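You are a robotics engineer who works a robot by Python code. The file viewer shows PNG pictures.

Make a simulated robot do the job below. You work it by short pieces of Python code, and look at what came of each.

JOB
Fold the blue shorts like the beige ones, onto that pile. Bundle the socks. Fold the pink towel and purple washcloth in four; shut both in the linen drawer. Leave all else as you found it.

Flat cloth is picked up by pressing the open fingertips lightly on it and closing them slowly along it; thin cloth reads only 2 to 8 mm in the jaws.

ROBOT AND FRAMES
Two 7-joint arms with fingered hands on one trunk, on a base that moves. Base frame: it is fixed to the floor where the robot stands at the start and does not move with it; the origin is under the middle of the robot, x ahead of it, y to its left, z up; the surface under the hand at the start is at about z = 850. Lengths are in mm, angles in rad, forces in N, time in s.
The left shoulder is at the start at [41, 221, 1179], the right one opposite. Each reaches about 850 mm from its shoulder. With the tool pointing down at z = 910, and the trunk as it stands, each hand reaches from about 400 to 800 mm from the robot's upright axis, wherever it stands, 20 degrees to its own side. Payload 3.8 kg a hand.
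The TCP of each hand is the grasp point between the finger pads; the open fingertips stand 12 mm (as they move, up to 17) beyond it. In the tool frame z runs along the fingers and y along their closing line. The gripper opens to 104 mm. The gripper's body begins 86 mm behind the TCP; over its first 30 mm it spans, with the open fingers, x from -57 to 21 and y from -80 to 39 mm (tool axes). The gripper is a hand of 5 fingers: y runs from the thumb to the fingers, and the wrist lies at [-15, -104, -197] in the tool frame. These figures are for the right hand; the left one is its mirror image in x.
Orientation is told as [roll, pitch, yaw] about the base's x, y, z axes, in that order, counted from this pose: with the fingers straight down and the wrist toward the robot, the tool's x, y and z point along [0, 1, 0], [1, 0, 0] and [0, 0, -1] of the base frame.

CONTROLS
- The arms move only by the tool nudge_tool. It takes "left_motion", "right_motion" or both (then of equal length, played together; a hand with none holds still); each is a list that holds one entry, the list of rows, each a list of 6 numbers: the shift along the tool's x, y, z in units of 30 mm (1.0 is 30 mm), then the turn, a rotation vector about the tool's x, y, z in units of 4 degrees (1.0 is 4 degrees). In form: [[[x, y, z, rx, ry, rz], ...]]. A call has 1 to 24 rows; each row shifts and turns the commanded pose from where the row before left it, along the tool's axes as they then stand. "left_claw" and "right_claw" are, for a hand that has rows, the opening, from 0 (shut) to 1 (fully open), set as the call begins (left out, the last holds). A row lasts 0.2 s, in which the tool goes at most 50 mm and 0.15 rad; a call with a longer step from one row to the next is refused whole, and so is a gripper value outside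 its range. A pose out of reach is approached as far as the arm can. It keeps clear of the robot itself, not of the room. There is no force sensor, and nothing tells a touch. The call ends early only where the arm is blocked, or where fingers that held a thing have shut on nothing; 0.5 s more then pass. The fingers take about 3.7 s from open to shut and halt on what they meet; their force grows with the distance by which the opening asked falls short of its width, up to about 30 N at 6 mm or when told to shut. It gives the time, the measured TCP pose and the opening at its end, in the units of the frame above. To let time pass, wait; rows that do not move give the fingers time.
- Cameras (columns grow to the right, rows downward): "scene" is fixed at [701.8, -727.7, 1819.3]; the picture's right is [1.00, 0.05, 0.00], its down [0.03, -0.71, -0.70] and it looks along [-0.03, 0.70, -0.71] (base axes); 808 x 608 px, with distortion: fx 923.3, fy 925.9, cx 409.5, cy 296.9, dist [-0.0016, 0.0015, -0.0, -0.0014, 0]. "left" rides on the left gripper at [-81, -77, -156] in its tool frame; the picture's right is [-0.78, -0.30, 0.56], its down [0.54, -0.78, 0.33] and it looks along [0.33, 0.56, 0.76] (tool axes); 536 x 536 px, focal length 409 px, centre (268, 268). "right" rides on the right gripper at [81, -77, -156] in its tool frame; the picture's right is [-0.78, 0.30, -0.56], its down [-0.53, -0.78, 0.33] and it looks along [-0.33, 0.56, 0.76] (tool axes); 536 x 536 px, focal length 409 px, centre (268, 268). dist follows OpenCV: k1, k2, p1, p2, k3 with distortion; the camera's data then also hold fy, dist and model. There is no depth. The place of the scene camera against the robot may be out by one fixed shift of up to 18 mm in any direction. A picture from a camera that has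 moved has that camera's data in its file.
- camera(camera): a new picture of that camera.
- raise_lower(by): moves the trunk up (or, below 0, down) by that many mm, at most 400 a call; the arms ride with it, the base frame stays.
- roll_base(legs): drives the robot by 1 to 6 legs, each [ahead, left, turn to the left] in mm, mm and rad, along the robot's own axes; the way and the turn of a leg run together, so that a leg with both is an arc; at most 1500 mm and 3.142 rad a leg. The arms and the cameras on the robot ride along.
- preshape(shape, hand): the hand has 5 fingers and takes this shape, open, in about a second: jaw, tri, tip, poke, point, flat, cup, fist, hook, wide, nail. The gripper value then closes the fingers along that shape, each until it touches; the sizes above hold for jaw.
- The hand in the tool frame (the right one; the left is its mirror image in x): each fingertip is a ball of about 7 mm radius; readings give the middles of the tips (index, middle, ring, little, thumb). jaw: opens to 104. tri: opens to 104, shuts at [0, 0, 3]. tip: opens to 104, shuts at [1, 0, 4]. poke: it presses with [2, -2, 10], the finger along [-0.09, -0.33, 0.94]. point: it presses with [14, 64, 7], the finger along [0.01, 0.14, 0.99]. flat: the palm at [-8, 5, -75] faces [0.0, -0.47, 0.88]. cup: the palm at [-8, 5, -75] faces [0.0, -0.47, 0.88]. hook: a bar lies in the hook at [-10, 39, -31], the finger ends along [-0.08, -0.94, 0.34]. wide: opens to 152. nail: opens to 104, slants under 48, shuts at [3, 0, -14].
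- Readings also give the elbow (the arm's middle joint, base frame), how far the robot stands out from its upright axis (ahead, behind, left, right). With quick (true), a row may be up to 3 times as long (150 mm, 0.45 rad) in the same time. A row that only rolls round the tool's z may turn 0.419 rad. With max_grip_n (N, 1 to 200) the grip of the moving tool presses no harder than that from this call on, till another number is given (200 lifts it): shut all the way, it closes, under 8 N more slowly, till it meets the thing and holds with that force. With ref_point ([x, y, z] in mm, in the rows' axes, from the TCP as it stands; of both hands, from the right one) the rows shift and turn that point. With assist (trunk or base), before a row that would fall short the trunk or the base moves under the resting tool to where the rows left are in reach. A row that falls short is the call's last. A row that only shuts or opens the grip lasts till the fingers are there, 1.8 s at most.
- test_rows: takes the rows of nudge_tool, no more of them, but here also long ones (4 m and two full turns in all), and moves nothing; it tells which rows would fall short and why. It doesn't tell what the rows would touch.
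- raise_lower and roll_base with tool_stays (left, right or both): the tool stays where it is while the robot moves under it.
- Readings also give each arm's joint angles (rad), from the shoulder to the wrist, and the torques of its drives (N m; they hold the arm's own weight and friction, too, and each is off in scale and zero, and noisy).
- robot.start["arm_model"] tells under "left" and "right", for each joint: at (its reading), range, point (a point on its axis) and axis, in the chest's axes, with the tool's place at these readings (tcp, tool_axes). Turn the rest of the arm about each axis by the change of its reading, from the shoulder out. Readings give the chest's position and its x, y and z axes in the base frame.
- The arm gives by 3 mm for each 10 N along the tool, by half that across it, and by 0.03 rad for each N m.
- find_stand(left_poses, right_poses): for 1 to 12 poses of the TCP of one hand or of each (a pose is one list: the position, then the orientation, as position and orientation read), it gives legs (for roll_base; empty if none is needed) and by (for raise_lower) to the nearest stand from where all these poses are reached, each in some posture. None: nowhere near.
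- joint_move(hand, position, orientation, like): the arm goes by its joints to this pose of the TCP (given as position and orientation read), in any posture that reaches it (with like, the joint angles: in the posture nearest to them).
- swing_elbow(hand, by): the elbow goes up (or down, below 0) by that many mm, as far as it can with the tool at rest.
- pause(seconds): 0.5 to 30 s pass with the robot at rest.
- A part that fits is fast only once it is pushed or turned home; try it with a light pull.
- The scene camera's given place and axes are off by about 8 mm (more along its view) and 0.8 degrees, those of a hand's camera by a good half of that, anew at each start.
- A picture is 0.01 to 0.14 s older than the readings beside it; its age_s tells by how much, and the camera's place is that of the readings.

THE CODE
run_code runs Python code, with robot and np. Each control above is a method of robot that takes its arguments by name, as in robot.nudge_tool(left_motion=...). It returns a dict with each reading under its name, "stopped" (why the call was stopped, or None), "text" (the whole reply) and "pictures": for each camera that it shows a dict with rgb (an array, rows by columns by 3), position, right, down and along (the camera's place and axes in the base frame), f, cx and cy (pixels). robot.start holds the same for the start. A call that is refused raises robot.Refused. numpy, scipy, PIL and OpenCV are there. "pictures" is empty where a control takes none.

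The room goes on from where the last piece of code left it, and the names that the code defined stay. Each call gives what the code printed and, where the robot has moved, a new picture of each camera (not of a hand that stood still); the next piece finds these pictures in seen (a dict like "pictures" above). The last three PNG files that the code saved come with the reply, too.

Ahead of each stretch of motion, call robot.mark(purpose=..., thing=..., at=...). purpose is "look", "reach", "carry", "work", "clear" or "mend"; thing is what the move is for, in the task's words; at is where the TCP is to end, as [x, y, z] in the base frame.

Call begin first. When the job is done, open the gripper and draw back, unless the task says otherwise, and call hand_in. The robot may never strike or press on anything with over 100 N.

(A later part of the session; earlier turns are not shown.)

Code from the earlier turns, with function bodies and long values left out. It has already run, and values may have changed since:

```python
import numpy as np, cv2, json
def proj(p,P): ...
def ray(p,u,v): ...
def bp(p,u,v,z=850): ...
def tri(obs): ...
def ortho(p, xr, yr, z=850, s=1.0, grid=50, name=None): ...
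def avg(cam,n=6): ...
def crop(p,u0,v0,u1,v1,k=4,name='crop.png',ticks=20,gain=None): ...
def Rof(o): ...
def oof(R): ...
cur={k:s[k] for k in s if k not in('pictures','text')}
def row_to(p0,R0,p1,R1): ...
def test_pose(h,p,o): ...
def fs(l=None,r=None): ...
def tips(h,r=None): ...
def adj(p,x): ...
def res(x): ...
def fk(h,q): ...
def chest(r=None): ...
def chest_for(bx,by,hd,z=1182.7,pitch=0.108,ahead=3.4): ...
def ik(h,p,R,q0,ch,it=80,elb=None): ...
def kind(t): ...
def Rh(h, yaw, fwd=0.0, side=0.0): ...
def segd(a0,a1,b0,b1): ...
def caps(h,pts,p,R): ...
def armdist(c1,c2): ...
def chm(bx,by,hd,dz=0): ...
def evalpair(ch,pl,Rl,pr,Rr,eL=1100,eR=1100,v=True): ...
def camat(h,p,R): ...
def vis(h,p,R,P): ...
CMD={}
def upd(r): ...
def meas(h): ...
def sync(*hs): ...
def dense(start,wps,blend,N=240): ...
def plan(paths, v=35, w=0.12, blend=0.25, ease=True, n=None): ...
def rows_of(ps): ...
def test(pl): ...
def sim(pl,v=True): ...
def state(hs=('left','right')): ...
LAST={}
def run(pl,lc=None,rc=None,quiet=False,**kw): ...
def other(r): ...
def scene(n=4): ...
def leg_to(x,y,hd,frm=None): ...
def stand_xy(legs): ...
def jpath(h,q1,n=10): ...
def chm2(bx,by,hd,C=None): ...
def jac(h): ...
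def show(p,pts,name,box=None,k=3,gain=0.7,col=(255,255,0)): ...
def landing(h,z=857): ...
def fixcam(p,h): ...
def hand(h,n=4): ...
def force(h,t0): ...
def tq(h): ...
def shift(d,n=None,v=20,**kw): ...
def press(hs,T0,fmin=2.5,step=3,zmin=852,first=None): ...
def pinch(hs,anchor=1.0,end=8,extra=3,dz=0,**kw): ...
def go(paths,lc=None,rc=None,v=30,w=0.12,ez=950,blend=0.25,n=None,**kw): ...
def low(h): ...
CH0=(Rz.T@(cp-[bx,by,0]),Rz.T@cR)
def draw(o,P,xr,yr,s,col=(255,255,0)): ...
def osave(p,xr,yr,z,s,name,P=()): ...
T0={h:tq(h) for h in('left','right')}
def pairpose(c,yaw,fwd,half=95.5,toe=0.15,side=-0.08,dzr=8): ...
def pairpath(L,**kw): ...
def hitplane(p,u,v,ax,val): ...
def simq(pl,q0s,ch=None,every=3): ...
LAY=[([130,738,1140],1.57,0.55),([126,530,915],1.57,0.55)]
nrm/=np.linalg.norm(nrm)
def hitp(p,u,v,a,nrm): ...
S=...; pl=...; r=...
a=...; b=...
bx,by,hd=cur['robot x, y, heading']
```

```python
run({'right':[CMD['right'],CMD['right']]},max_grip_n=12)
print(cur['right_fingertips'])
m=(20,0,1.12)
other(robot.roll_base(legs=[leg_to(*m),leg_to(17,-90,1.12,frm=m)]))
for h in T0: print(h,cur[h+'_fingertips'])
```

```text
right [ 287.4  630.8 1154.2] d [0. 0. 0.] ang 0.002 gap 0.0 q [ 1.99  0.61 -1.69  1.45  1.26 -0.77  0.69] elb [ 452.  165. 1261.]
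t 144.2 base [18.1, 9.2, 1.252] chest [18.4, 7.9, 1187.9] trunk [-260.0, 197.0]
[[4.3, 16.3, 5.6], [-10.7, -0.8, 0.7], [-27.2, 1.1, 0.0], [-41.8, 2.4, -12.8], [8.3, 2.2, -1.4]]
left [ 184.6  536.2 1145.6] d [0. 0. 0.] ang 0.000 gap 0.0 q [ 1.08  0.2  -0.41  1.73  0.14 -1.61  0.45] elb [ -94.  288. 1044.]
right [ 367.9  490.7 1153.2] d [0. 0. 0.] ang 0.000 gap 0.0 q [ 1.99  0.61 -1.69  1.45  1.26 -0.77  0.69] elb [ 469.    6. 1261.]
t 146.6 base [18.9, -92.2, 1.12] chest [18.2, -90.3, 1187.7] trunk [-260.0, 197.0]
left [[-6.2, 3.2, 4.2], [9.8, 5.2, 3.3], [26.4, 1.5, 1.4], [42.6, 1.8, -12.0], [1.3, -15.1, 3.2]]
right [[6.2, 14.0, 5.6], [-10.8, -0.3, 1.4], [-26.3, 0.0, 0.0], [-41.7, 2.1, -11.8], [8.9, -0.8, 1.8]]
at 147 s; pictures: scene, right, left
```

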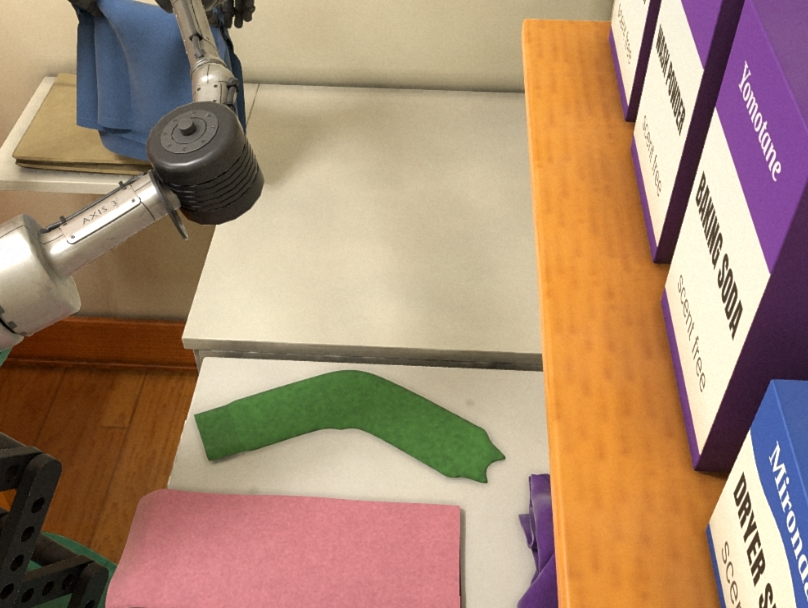

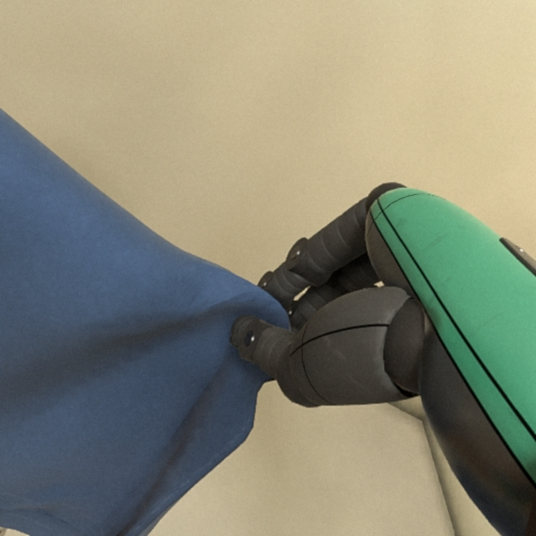

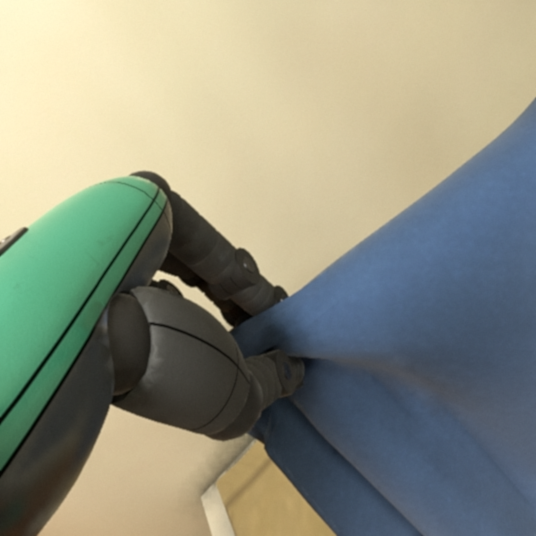

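```python
other(robot.roll_base(legs=[leg_to(17,-84,1.53)],tool_stays='both'))
for h in T0: print(h,cur[h+'_fingertips'])
a=meas('left')[0];b=meas('right')[0];print(np.linalg.norm(a-b))
P1=pairpath([([152,735,1142],1.57,0.95)])
pl=plan(P1,v=22,w=0.08);simq(pl,{});test(pl)
```

```text
left [ 190.   533.4 1146.2] d [0. 0. 0.] ang 0.000 gap 0.0 q [ 1.26 -0.24 -0.62  1.3   0.17 -1.37  0.44] elb [-105.  227. 1093.]
right [ 372.9  485.9 1153.9] d [0. 0. 0.] ang 0.000 gap 0.0 q [ 2.08  1.31 -1.7   1.89  1.12 -0.97  0.78] elb [ 517.   27. 1222.]
t 152.8 base [15.3, -85.4, 1.518] chest [16.4, -83.7, 1187.9] trunk [-260.0, 197.0]
left [[-6.2, 3.2, 4.2], [9.8, 5.2, 3.3], [26.4, 1.5, 1.4], [42.6, 1.8, -12.0], [1.3, -15.1, 3.2]]
right [[6.2, 14.0, 5.6], [-10.8, -0.3, 1.4], [-26.3, 0.0, 0.0], [-41.7, 2.1, -11.8], [8.9, -0.8, 1.8]]
189.1241655632616
left 0 [ 190.  533. 1146.] e0 [ 1.26 -0.24 -0.62  1.29  0.17 -1.37  0.43] elb [-104.  228. 1092.] ext 531
left 3 [ 167.  568. 1145.] e0 [ 1.24 -0.18 -0.62  1.29  0.12 -1.26  0.44] elb [-119.  230. 1086.] ext 532
left 6 [ 138.  612. 1145.] e0 [ 1.22 -0.12 -0.62  1.25  0.04 -1.09  0.46] elb [-136.  233. 1079.] ext 538
left 9 [ 109.  656. 1144.] e0 [ 1.21 -0.08 -0.62  1.16 -0.06 -0.9   0.51] elb [-147.  235. 1077.] ext 551
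left 12 [  79.  701. 1143.] e0 [ 1.23 -0.07 -0.6   1.01 -0.21 -0.68  0.62] elb [-151.  237. 1082.] ext 571
left 15 [  57.  735. 1142.] e0 [ 1.27 -0.1  -0.56  0.83 -0.43 -0.5   0.79] elb [-145.  240. 1094.] ext 592
right 0 [ 373.  486. 1154.] e0 [ 2.08  1.31 -1.7   1.89  1.12 -0.97  0.78] elb [ 518.   28. 1222.] ext 412
right 3 [ 352.  528. 1153.] e0 [ 2.03  1.21 -1.71  1.81  1.   -0.84  0.85] elb [ 508.   55. 1226.] ext 430
right 6 [ 324.  583. 1152.] e0 [ 1.95  1.07 -1.72  1.68  0.82 -0.67  0.96] elb [ 489.   93. 1225.] ext 459
right 9 [ 296.  638. 1152.] e0 [ 1.85  0.92 -1.69  1.5   0.6  -0.52  1.1 ] elb [ 463.  132. 1216.] ext 495
right 12 [ 269.  693. 1151.] e0 [ 1.72  0.74 -1.58  1.24  0.33 -0.36  1.23] elb [ 425.  172. 1194.] ext 539
right 15 [ 247.  735. 1150.] e0 [ 1.6   0.55 -1.42  0.97  0.08 -0.21  1.29] elb [ 381.  201. 1169.] ext 576
gap 21
15 rows: every row is in reach
at 153 s; pictures: scene, right, left
```

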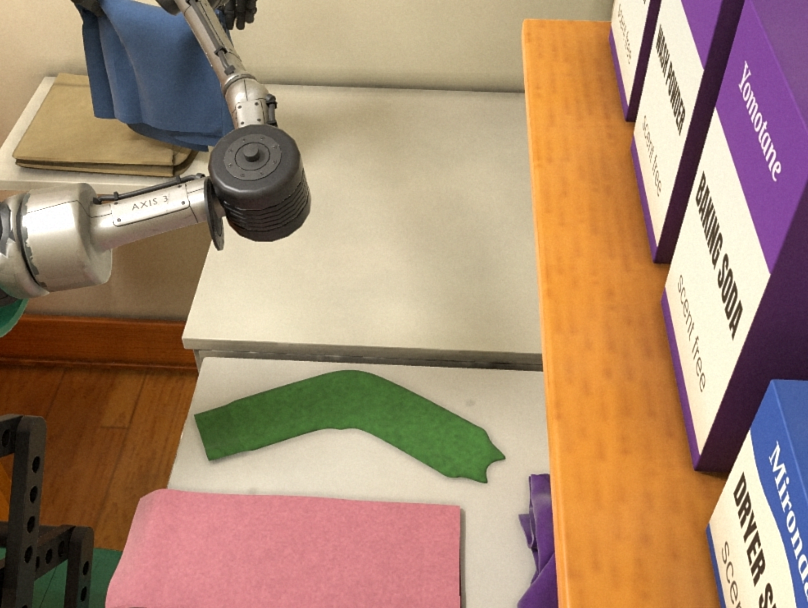

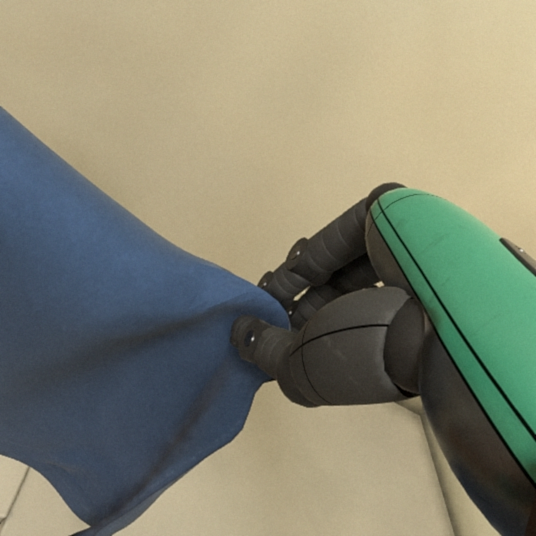

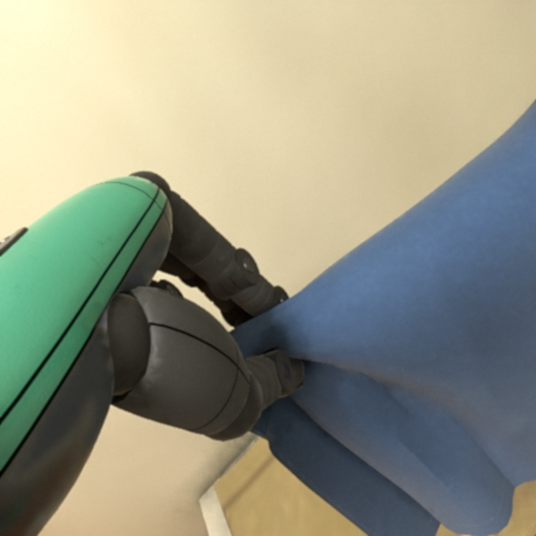

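```python
robot.mark(purpose='carry',thing='blue shorts, onto the beige pile',at=[35,515,910])
run(pl)
for h in T0: print(h,cur[h+'_fingertips'])
S=scene();crop(S,0,0,300,200,5,'c1.png',gain=0.7)
a=tips('left')[[0,4]].mean(0)+[0,10,0];b=tips('right')[[0,4]].mean(0)+[0,10,0];print(a,b)
```

```text
STOPPED stopped in row 6 (left hand): the arm was blocked; the commanded pose is now the measured one
left [ 161.6  576.1 1145.4] d [ 105.1 -159.     3.4] ang 0.487 gap 0.0 q [ 1.33 -0.06 -0.8   1.28  0.25 -1.2   0.58] elb [-152.  245. 1106.]
right [ 345.8  539.8 1153. ] d [  98.3 -195.1    3. ] ang 0.489 gap 0.0 q [ 2.01  1.18 -1.71  1.78  0.97 -0.8   0.87] elb [ 503.   63. 1226.]
t 154.4 base [15.2, -85.4, 1.518] chest [16.3, -84.5, 1187.6] trunk [-259.0, 197.0]
left [[-6.2, 3.2, 4.2], [9.8, 5.2, 3.3], [26.4, 1.5, 1.4], [42.6, 1.8, -12.0], [3.4, -14.9, 2.5]]
right [[6.2, 14.0, 5.6], [-10.8, -0.3, 1.4], [-26.3, 0.0, 0.0], [-41.7, 2.1, -11.8], [8.9, -0.8, 1.8]]
[ 161.493  582.321 1139.646] [ 338.462  557.572 1153.021]
at 155 s; pictures: scene, right, left, c1.png
```

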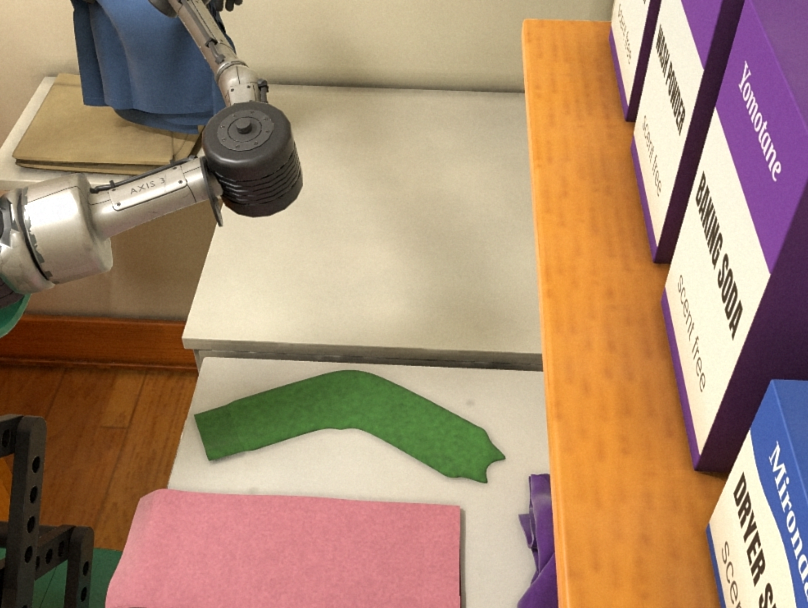

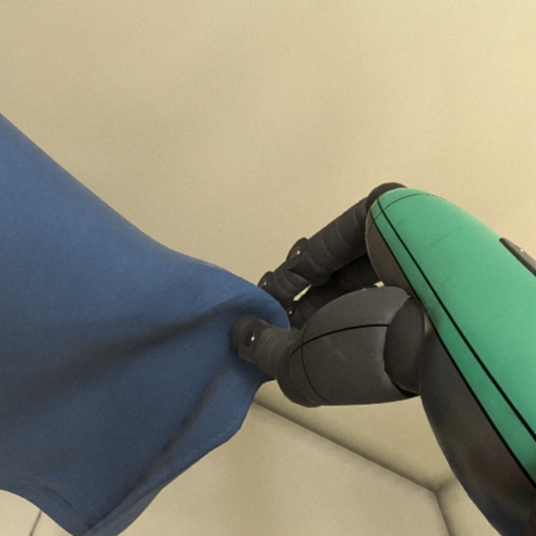

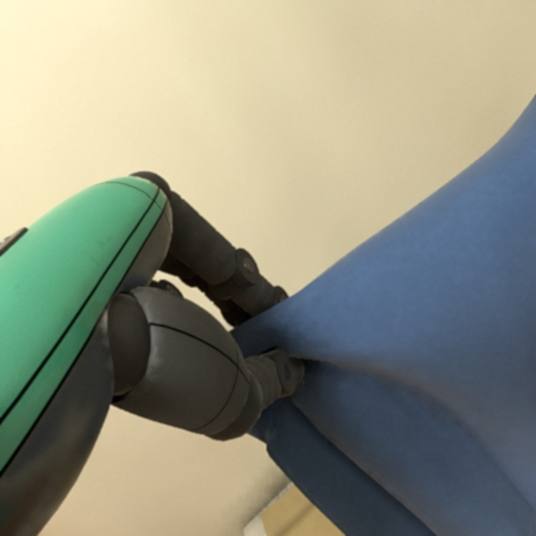

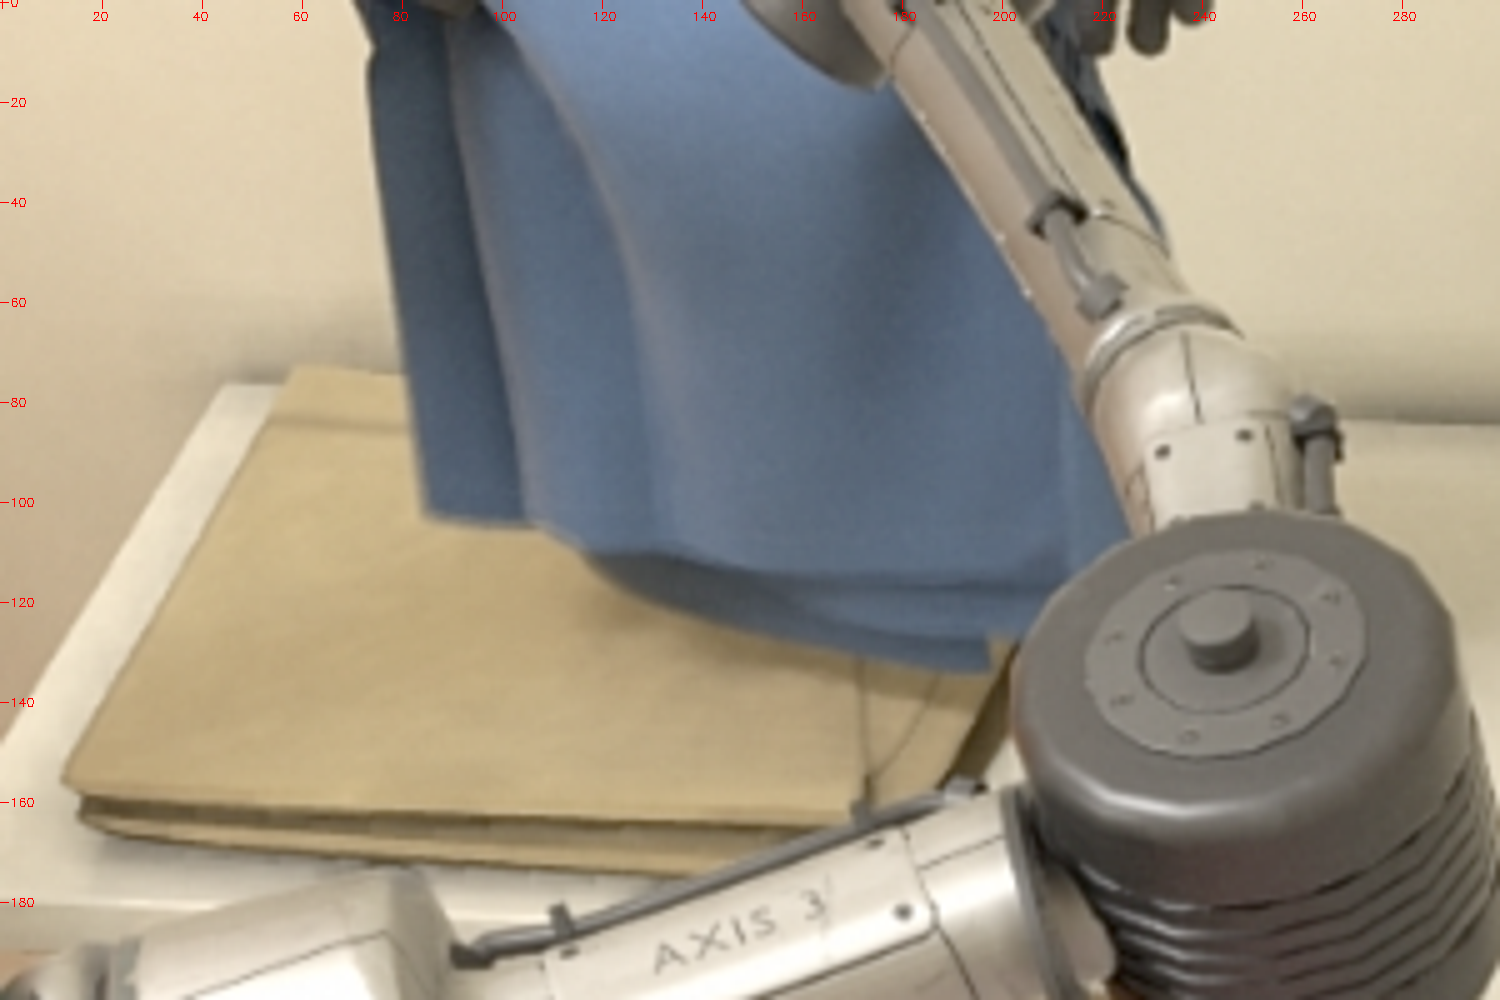

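```python
def shoulder(h,ch=None):
    cp,cR=ch or chest();return cp+cR@np.array([39.7,221 if h=='left' else -221,0.2])
def wrist(h,p,R): return np.asarray(p,float)+R@np.array([14.6 if h=='left' else -15.5,-104,-197])
def circle(h,p,R,ch=None):
    S_=shoulder(h,ch);W=wrist(h,p,R);d=np.linalg.norm(W-S_);u=(W-S_)/d
    a=(293.6**2-329.3**2+d*d)/(2*d);r=np.sqrt(max(293.6**2-a*a,0))
    e1=np.cross(u,[0,0,1]);e1/=np.linalg.norm(e1);e2=np.cross(u,e1);t=np.linspace(0,2*np.pi,72)[:,None]
    return S_+a*u+r*(np.cos(t)*e1+np.sin(t)*e2),d
def fence(E): return np.hypot(np.maximum(E[...,0]+210,0),np.maximum(300-E[...,1],0))
def chkfence(pl,ch=None):
    out=[]
    for p,R in pl['left']:
        E,d=circle('left',p,R,ch);out.append((round(fence(E).min()),round(d)))
    print(out);return min(o[0] for o in out[1:])
print('shoulder',shoulder('left'),shoulder('right'),'elbow dist now',fence(np.array(cur['left_elbow'])))
def Rl(yaw,fwd,side): return Rh('left',yaw,fwd,side)
def fromwrist(W,R): return np.asarray(W,float)-R@np.array([14.6,-104,-197])
def pairW(W,yl,fwd,sd,yr,line=0.0):
    RLx=Rh('left',1.57+yl,fwd,sd);p=fromwrist(W,RLx)
    return (p,RLx),(p+189*np.array([np.cos(line),np.sin(line),0])+[0,0,8],Rh('right',1.57+yr,fwd,-sd-0.12))
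def pathW(L):
    ps=[pairW(*a) for a in L];return {'left':[p[0] for p in ps],'right':[p[1] for p in ps]}
print(wrist('left',*CMD['left']),oof(CMD['left'][1]))
P1=pathW([([150,452,1225],-0.1,0.7,-0.05,0.17,-0.15),([122,485,1195],0.08,0.88,-0.02,0.31,-0.07),([92,505,1168],0.23,1.0,0.0,0.43,0)])
pl=plan(P1,v=20,w=0.07);chkfence(pl);simq(pl,{});test(pl)
```

```text
shoulder [-202.455  -34.006 1183.901] [ 238.994  -56.07  1183.551] elbow dist now 80.07259206495065
[  83.666  407.915 1269.811] [ 0.026 -0.494  1.188]
[(42, 533), (44, 539), (50, 549), (63, 563), (81, 577), (101, 590), (114, 599), (119, 603), (119, 605), (120, 607), (121, 610), (121, 611), (118, 612), (116, 612), (115, 614), (116, 614)]
left 0 [ 162.  576. 1145.] e0 [ 1.33 -0.06 -0.8   1.28  0.25 -1.2   0.58] elb [-151.  244. 1106.] ext 533
left 3 [ 178.  613. 1144.] e0 [ 1.37 -0.15 -0.83  1.08  0.06 -1.07  0.74] elb [-124.  241. 1117.] ext 562
left 6 [ 184.  658. 1143.] e0 [ 1.45 -0.27 -0.87  0.76 -0.18 -0.91  1.01] elb [ -88.  233. 1141.] ext 598
left 9 [ 144.  689. 1148.] e0 [ 1.47 -0.26 -0.92  0.65 -0.36 -0.88  1.19] elb [ -90.  234. 1146.] ext 607
left 12 [  96.  712. 1149.] e0 [ 1.48 -0.24 -0.97  0.58 -0.52 -0.89  1.36] elb [ -96.  237. 1147.] ext 611
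left 15 [  56.  724. 1149.] e0 [ 1.48 -0.21 -1.01  0.53 -0.62 -0.93  1.48] elb [-102.  239. 1146.] ext 614
right 0 [ 346.  540. 1153.] e0 [ 2.01  1.18 -1.71  1.78  0.97 -0.8   0.87] elb [ 504.   63. 1225.] ext 436
right 3 [ 363.  581. 1152.] e0 [ 1.95  1.14 -1.72  1.59  1.09 -0.52  0.67] elb [ 499.   75. 1220.] ext 476
right 6 [ 371.  631. 1151.] e0 [ 1.85  1.02 -1.7   1.3   1.71 -0.26  0.  ] elb [ 481.  107. 1211.] ext 530
right 9 [ 332.  672. 1156.] e0 [ 1.59  0.85 -1.34  1.09  2.08 -0.28 -0.57] elb [ 450.  148. 1173.] ext 561
right 12 [ 285.  704. 1157.] e0 [ 1.44  0.61 -1.01  0.85  2.25 -0.39 -1.01] elb [ 398.  187. 1141.] ext 589
right 15 [ 245.  724. 1157.] e0 [ 1.45  0.4  -0.81  0.58  2.34 -0.54 -1.33] elb [ 345.  214. 1141.] ext 611
gap 21
15 rows: every row is in reach
at 157 s; pictures: scene
```

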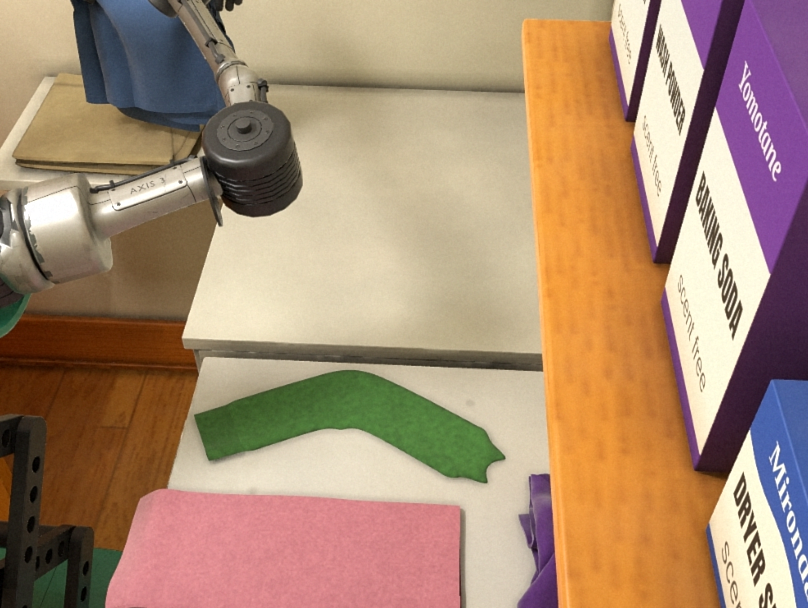

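```python
robot.mark(purpose='carry',thing='blue shorts, onto the beige pile',at=[40,515,912])
pa=plan(pathW([([152,452,1243],-0.14,0.6,-0.06,0.14,-0.17)]),v=30,w=0.1,ease=False);chkfence(pa)
if test(pa) and run(pa):
    pl=plan(pathW([([124,483,1200],0.06,0.84,-0.03,0.3,-0.08),([90,506,1164],0.23,1.0,0.0,0.43,0)]),v=18,w=0.07)
    if chkfence(pl)>95 and test(pl): run(pl)
for h in T0: print(h,cur[h+'_fingertips'])
S=scene();crop(S,0,0,300,200,5,'c1.png',gain=0.7);
```

```text
[(42, 533), (55, 556), (84, 579), (129, 604)]
3 rows: every row is in reach
left [ 204.4  644.  1140.5] d [-1.3  1.3  0.4] ang 0.005 gap 0.0 q [ 1.61 -0.25 -1.13  0.69  0.23 -0.92  1.03] elb [ -91.  238. 1178.]
right [ 390.5  611.2 1147.4] d [-1.5  0.4 -0.7] ang 0.006 gap 0.0 q [ 1.9   1.07 -1.7   1.34  1.58 -0.42  0.14] elb [ 488.   95. 1218.]
t 158.2 base [15.3, -85.4, 1.518] chest [15.7, -83.5, 1187.6] trunk [-259.0, 197.0]
[(128, 604), (126, 604), (123, 603), (120, 604), (119, 604), (119, 606), (119, 608), (119, 609), (117, 610), (115, 610), (113, 611), (111, 612), (112, 613), (112, 614)]
13 rows: every row is in reach
left [  52.9  726.8 1143.9] d [-0.9  1.3 -1.2] ang 0.008 gap 0.0 q [ 1.64 -0.16 -1.59  0.53 -0.12 -0.98  1.67] elb [-112.  245. 1174.]
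right [ 243.   726.3 1150.9] d [ 0.2  0.8 -2.2] ang 0.008 gap 0.0 q [ 1.43  0.38 -0.76  0.58  2.28 -0.53 -1.31] elb [ 342.  215. 1136.]
t 161.4 base [15.3, -85.4, 1.518] chest [16.1, -83.5, 1187.7] trunk [-259.0, 197.0]
left [[-6.8, 3.1, 4.1], [9.9, 6.2, 3.8], [27.9, 1.1, 0.8], [42.6, 1.8, -12.0], [3.8, -15.3, 2.1]]
right [[5.5, 13.8, 7.0], [-10.7, -0.3, 0.5], [-26.3, 0.0, 0.0], [-41.7, 2.1, -11.8], [8.9, -0.8, 1.8]]
at 162 s; pictures: scene, right, left, c1.png
```

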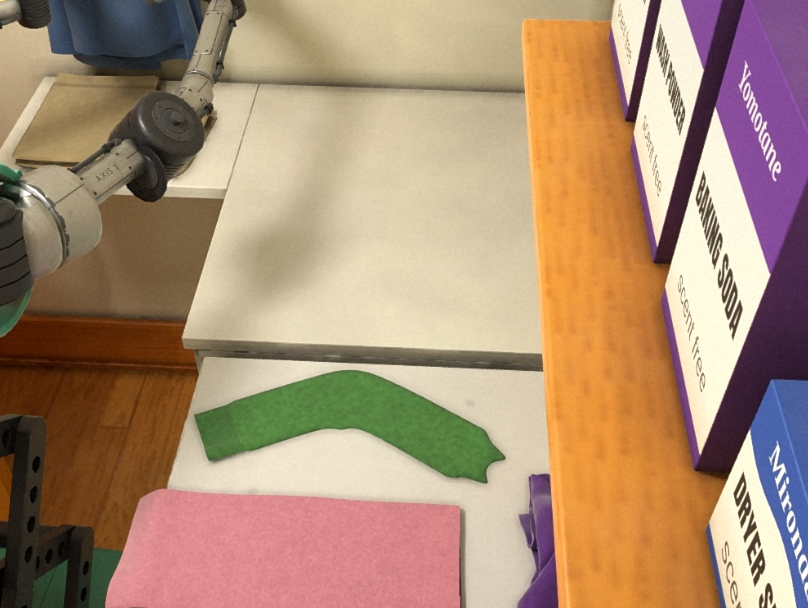

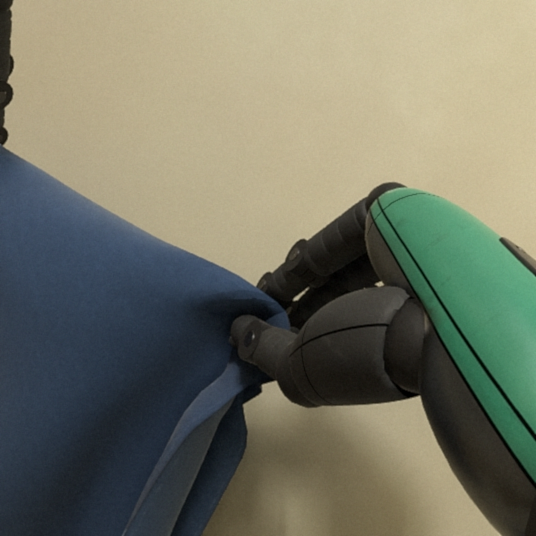

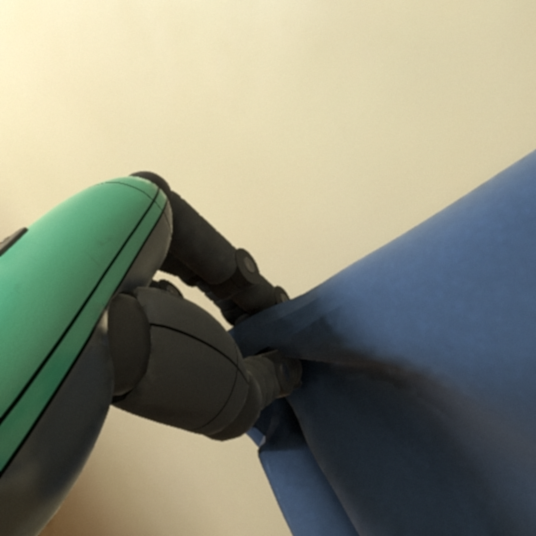

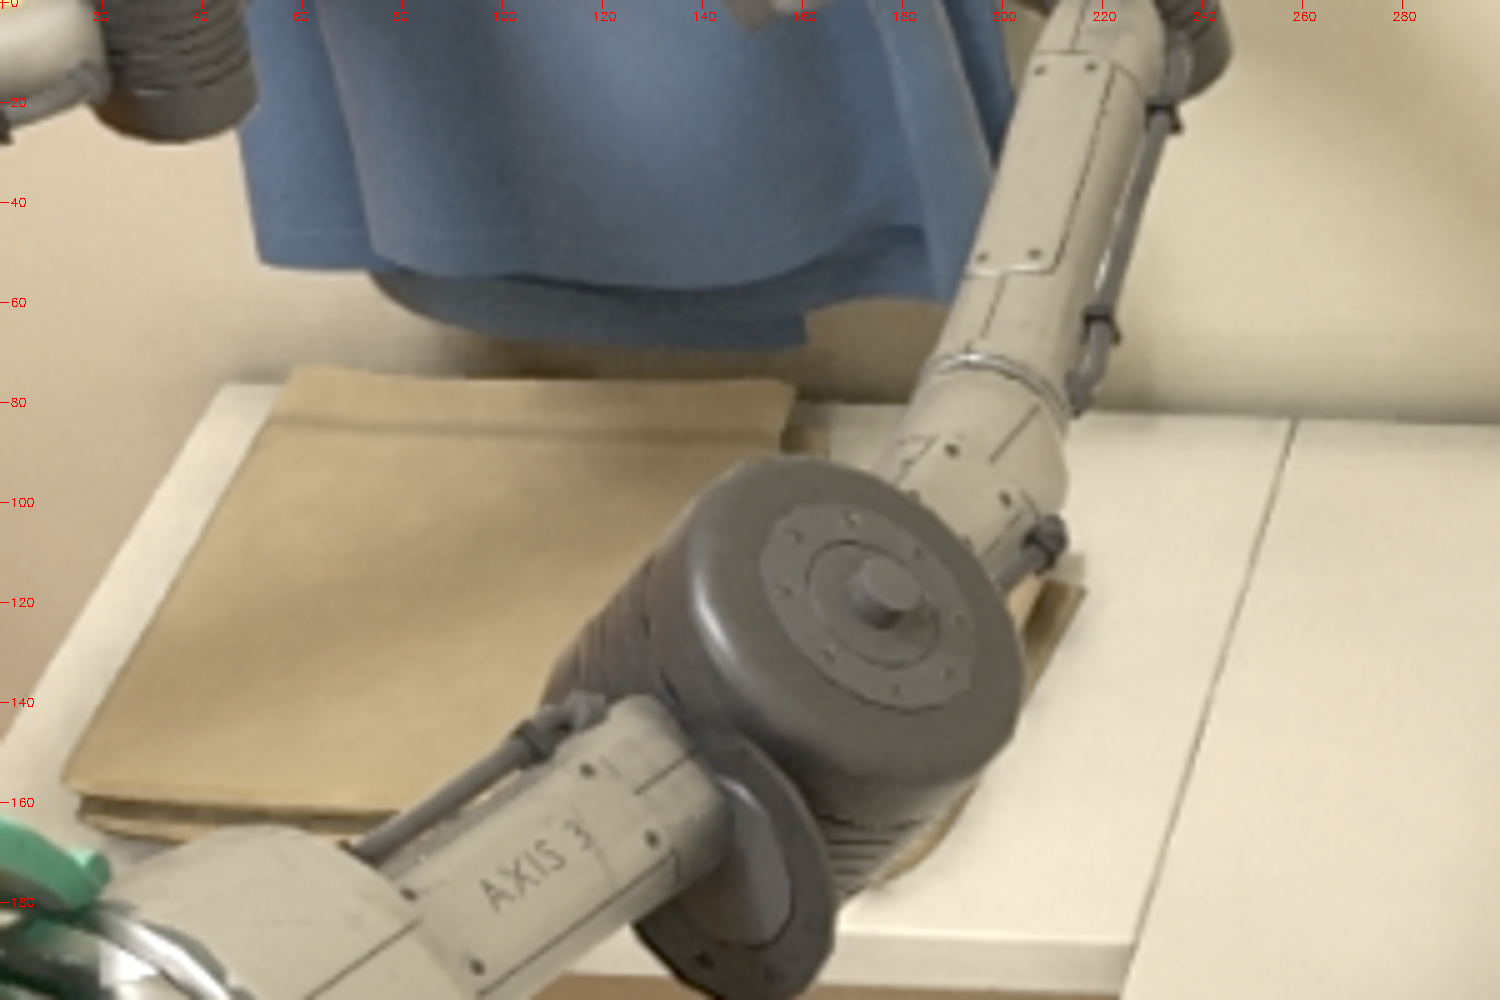

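```python
from scipy.optimize import brentq
def layW(W,xt,zt,yl,fwd,yr):
    f=lambda sd: fromwrist(W,Rh('left',1.57+yl,fwd,sd))[0]-xt
    sd=brentq(f,-0.6,0.6);RLx=Rh('left',1.57+yl,fwd,sd);p=fromwrist(W,RLx);p[2]=zt
    return (p,RLx),(p+[189,0,7],Rh('right',1.57+yr,fwd,-sd-0.12))
ps=[layW([90,506,0],51,1119,0.23,0.85,0.43),layW([90,506,0],48,1094,0.23,0.6,0.44),layW([90,506,0],45,1062,0.23,0.35,0.45),layW([90,505,0],43,1000,0.23,0.1,0.47)]
pl=plan({'left':[p[0] for p in ps],'right':[p[1] for p in ps]},v=14,w=0.07)
r=simq(pl,{})
if chkfence(pl)>95 and test(pl): run(pl)
for h in T0: print(h,cur[h+'_fingertips'])
S=scene();crop(S,0,0,300,200,5,'c1.png',gain=0.7);
```

```text
left 0 [  54.  725. 1145.] e0 [ 1.64 -0.16 -1.59  0.55 -0.12 -0.99  1.66] elb [-113.  246. 1175.] ext 613
left 3 [  51.  719. 1120.] e0 [ 1.64 -0.15 -1.52  0.56  0.02 -1.01  1.51] elb [-115.  247. 1175.] ext 612
left 6 [  49.  703. 1099.] e0 [ 1.64 -0.15 -1.43  0.57  0.2  -1.07  1.31] elb [-115.  247. 1180.] ext 612
left 9 [  46.  679. 1075.] e0 [ 1.65 -0.16 -1.35  0.56  0.35 -1.18  1.15] elb [-114.  247. 1182.] ext 612
left 12 [  45.  654. 1047.] e0 [ 1.63 -0.16 -1.3   0.56  0.45 -1.27  1.05] elb [-113.  246. 1179.] ext 612
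left 15 [  43.  631. 1014.] e0 [ 1.59 -0.16 -1.27  0.57  0.51 -1.34  0.99] elb [-114.  246. 1169.] ext 612
left 17 [  43.  620. 1000.] e0 [ 1.58 -0.16 -1.26  0.57  0.54 -1.37  0.97] elb [-113.  246. 1166.] ext 612
right 0 [ 243.  725. 1153.] e0 [ 1.43  0.38 -0.76  0.58  2.29 -0.54 -1.32] elb [ 343.  215. 1136.] ext 611
right 3 [ 240.  719. 1127.] e0 [ 1.48  0.41 -0.92  0.58  2.2  -0.57 -1.09] elb [ 348.  215. 1147.] ext 611
right 6 [ 238.  703. 1106.] e0 [ 1.56  0.43 -1.11  0.57  2.09 -0.67 -0.83] elb [ 351.  215. 1165.] ext 611
right 9 [ 235.  679. 1082.] e0 [ 1.61  0.44 -1.23  0.57  2.02 -0.8  -0.64] elb [ 352.  216. 1176.] ext 611
right 12 [ 234.  654. 1054.] e0 [ 1.63  0.44 -1.3   0.59  1.98 -0.92 -0.53] elb [ 352.  215. 1178.] ext 611
right 15 [ 232.  631. 1021.] e0 [ 1.61  0.45 -1.35  0.61  1.96 -1.   -0.45] elb [ 355.  214. 1173.] ext 609
right 17 [ 232.  620. 1007.] e0 [ 1.6   0.45 -1.37  0.61  1.96 -1.03 -0.43] elb [ 354.  214. 1170.] ext 609
gap 38
[(112, 614), (111, 613), (110, 613), (110, 613), (108, 612), (108, 612), (109, 612), (110, 613), (109, 613), (109, 613), (111, 613), (111, 613), (110, 613), (108, 612), (108, 612), (108, 612), (108, 612), (109, 612)]
17 rows: every row is in reach
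left [ 42.1 622.  998.9] d [-0.9  1.6 -1.1] ang 0.004 gap 0.0 q [ 1.62 -0.16 -1.39  0.55  0.66 -1.34  0.99] elb [-115.  246. 1173.]
right [ 231.8  621.2 1005.8] d [-0.2  0.8 -1.2] ang 0.005 gap 0.0 q [ 1.61  0.44 -1.38  0.6   1.97 -1.03 -0.44] elb [ 351.  215. 1171.]
t 168.0 base [15.3, -85.4, 1.518] chest [16.0, -83.7, 1187.6] trunk [-259.0, 197.0]
left [[-5.3, 2.1, 3.8], [10.0, 4.8, 1.9], [27.0, 2.1, 1.0], [42.6, 1.8, -12.0], [2.7, -14.8, 3.4]]
right [[6.3, 14.0, 6.5], [-10.7, -0.3, 0.5], [-26.3, 0.0, 0.0], [-41.7, 2.1, -11.8], [8.3, -0.8, 0.6]]
at 168 s; pictures: scene, right, left, c1.png
```

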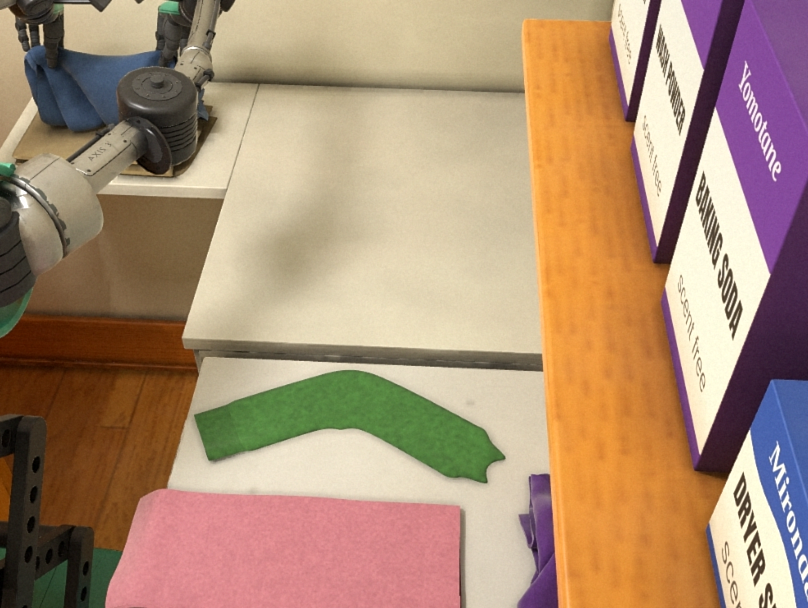

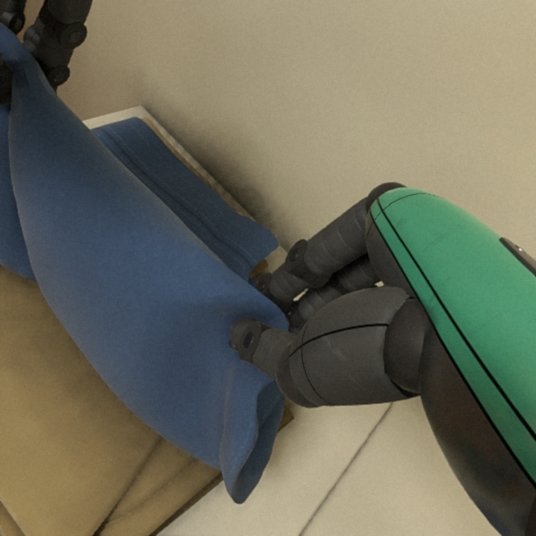

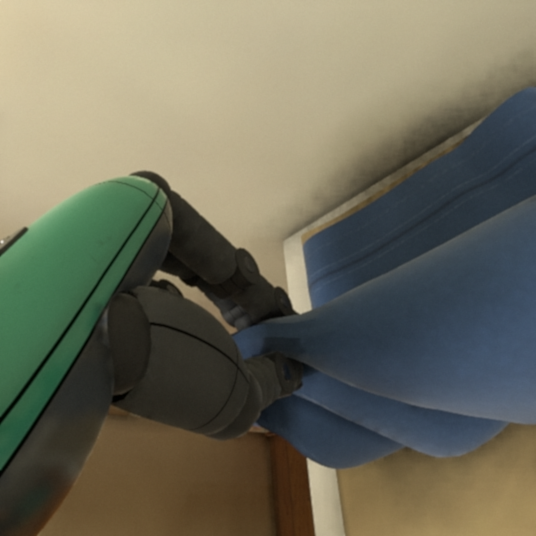

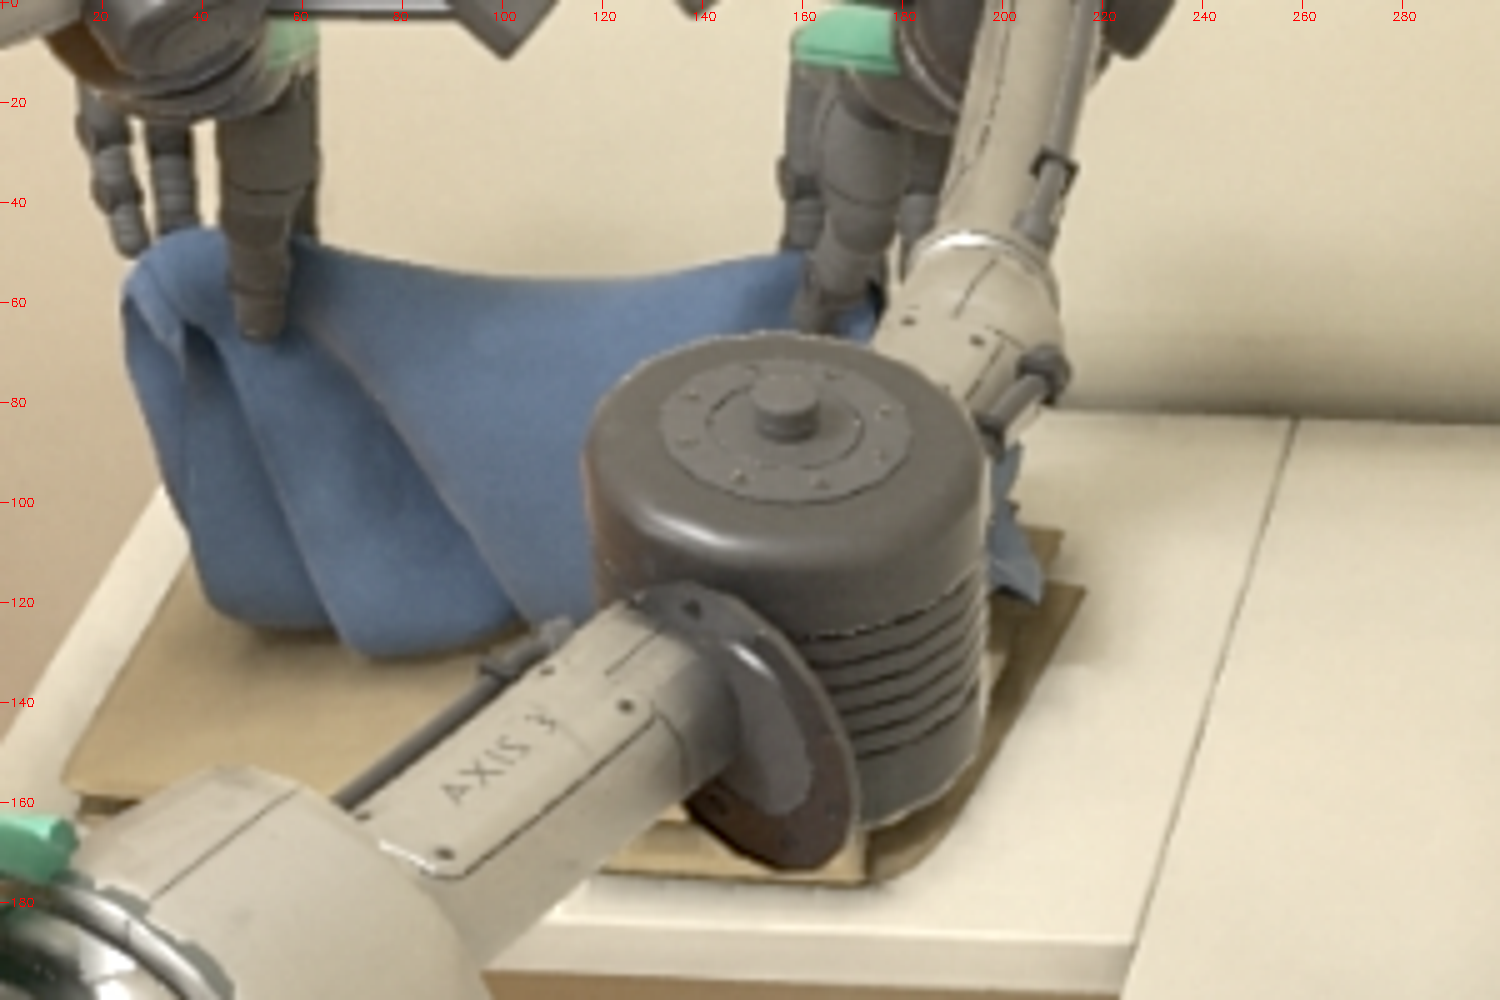

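```python
bx,by,hd=cur['robot x, y, heading']
other(robot.roll_base(legs=[leg_to(bx,by-74,hd)]))
print(shoulder('left'))
if not LAST['r']['stopped']:
    pl=plan(pairpath([([133,535,950],1.6,0.35),([131,522,918],1.57,0.5)],half=96,toe=0.12,dzr=6),v=12,w=0.07)
    r=simq(pl,{})
    if chkfence(pl)>100 and test(pl): run(pl)
S=scene();crop(S,0,0,300,200,5,'c1.png',gain=0.7);
```

```text
left [ 42.4 550.9 998.1] d [0. 0. 0.] ang 0.000 gap 0.0 q [ 1.62 -0.16 -1.38  0.55  0.66 -1.34  0.99] elb [-113.  173. 1173.]
right [ 232.6  549.5 1004.8] d [0. 0. 0.] ang 0.000 gap 0.0 q [ 1.61  0.44 -1.38  0.6   1.97 -1.03 -0.44] elb [ 352.  142. 1171.]
t 169.7 base [18.5, -155.0, 1.522] chest [16.5, -155.2, 1187.3] trunk [-259.0, 197.0]
[-202.255 -104.72  1183.379]
left 0 [ 42. 551. 998.] e0 [ 1.62 -0.16 -1.38  0.54  0.66 -1.34  0.99] elb [-112.  174. 1173.] ext 613
left 3 [ 41. 545. 983.] e0 [ 1.55  0.07 -1.4   0.94  0.61 -1.3   1.09] elb [-178.  186. 1151.] ext 580
left 6 [ 39. 538. 964.] e0 [ 1.47  0.25 -1.43  1.21  0.53 -1.14  1.17] elb [-233.  182. 1128.] ext 543
left 9 [ 37. 530. 942.] e0 [ 1.39  0.38 -1.46  1.37  0.37 -0.98  1.26] elb [-269.  171. 1107.] ext 517
left 12 [ 35. 522. 918.] e0 [ 1.32  0.42 -1.49  1.44  0.13 -0.94  1.4 ] elb [-280.  161. 1087.] ext 506
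right 0 [ 233.  550. 1005.] e0 [ 1.61  0.44 -1.38  0.6   1.97 -1.03 -0.44] elb [ 352.  144. 1170.] ext 610
right 3 [231. 546. 990.] e0 [ 1.59  0.63 -1.49  0.98  1.81 -0.78 -0.15] elb [ 399.  119. 1165.] ext 575
right 6 [230. 541. 970.] e0 [ 1.65  0.74 -1.69  1.27  1.39 -0.53  0.38] elb [ 425.  100. 1174.] ext 535
right 9 [228. 534. 948.] e0 [ 1.59  0.79 -1.71  1.45  0.72 -0.52  1.01] elb [ 437.   89. 1159.] ext 505
right 12 [227. 522. 924.] e0 [ 1.41  0.83 -1.6   1.54  0.29 -0.54  1.29] elb [ 446.   73. 1126.] ext 488
gap 19
[(159, 614), (145, 607), (128, 595), (116, 581), (112, 567), (111, 555), (112, 544), (114, 534), (115, 525), (116, 518), (116, 512), (116, 508), (115, 507)]
12 rows: every row is in reach
left [ 35.3 519.8 922. ] d [ 0.3 -2.3  4. ] ang 0.004 gap 0.0 q [ 1.33  0.42 -1.51  1.44  0.14 -0.94  1.42] elb [-282.  161. 1093.]
right [227.2 520.  926.3] d [ 0.2 -1.9  2.3] ang 0.005 gap 0.0 q [ 1.41  0.84 -1.59  1.54  0.29 -0.54  1.29] elb [ 446.   71. 1127.]
t 172.5 base [18.5, -154.8, 1.522] chest [16.1, -157.9, 1188.4] trunk [-259.0, 197.0]
at 173 s; pictures: scene, right, left, c1.png
```

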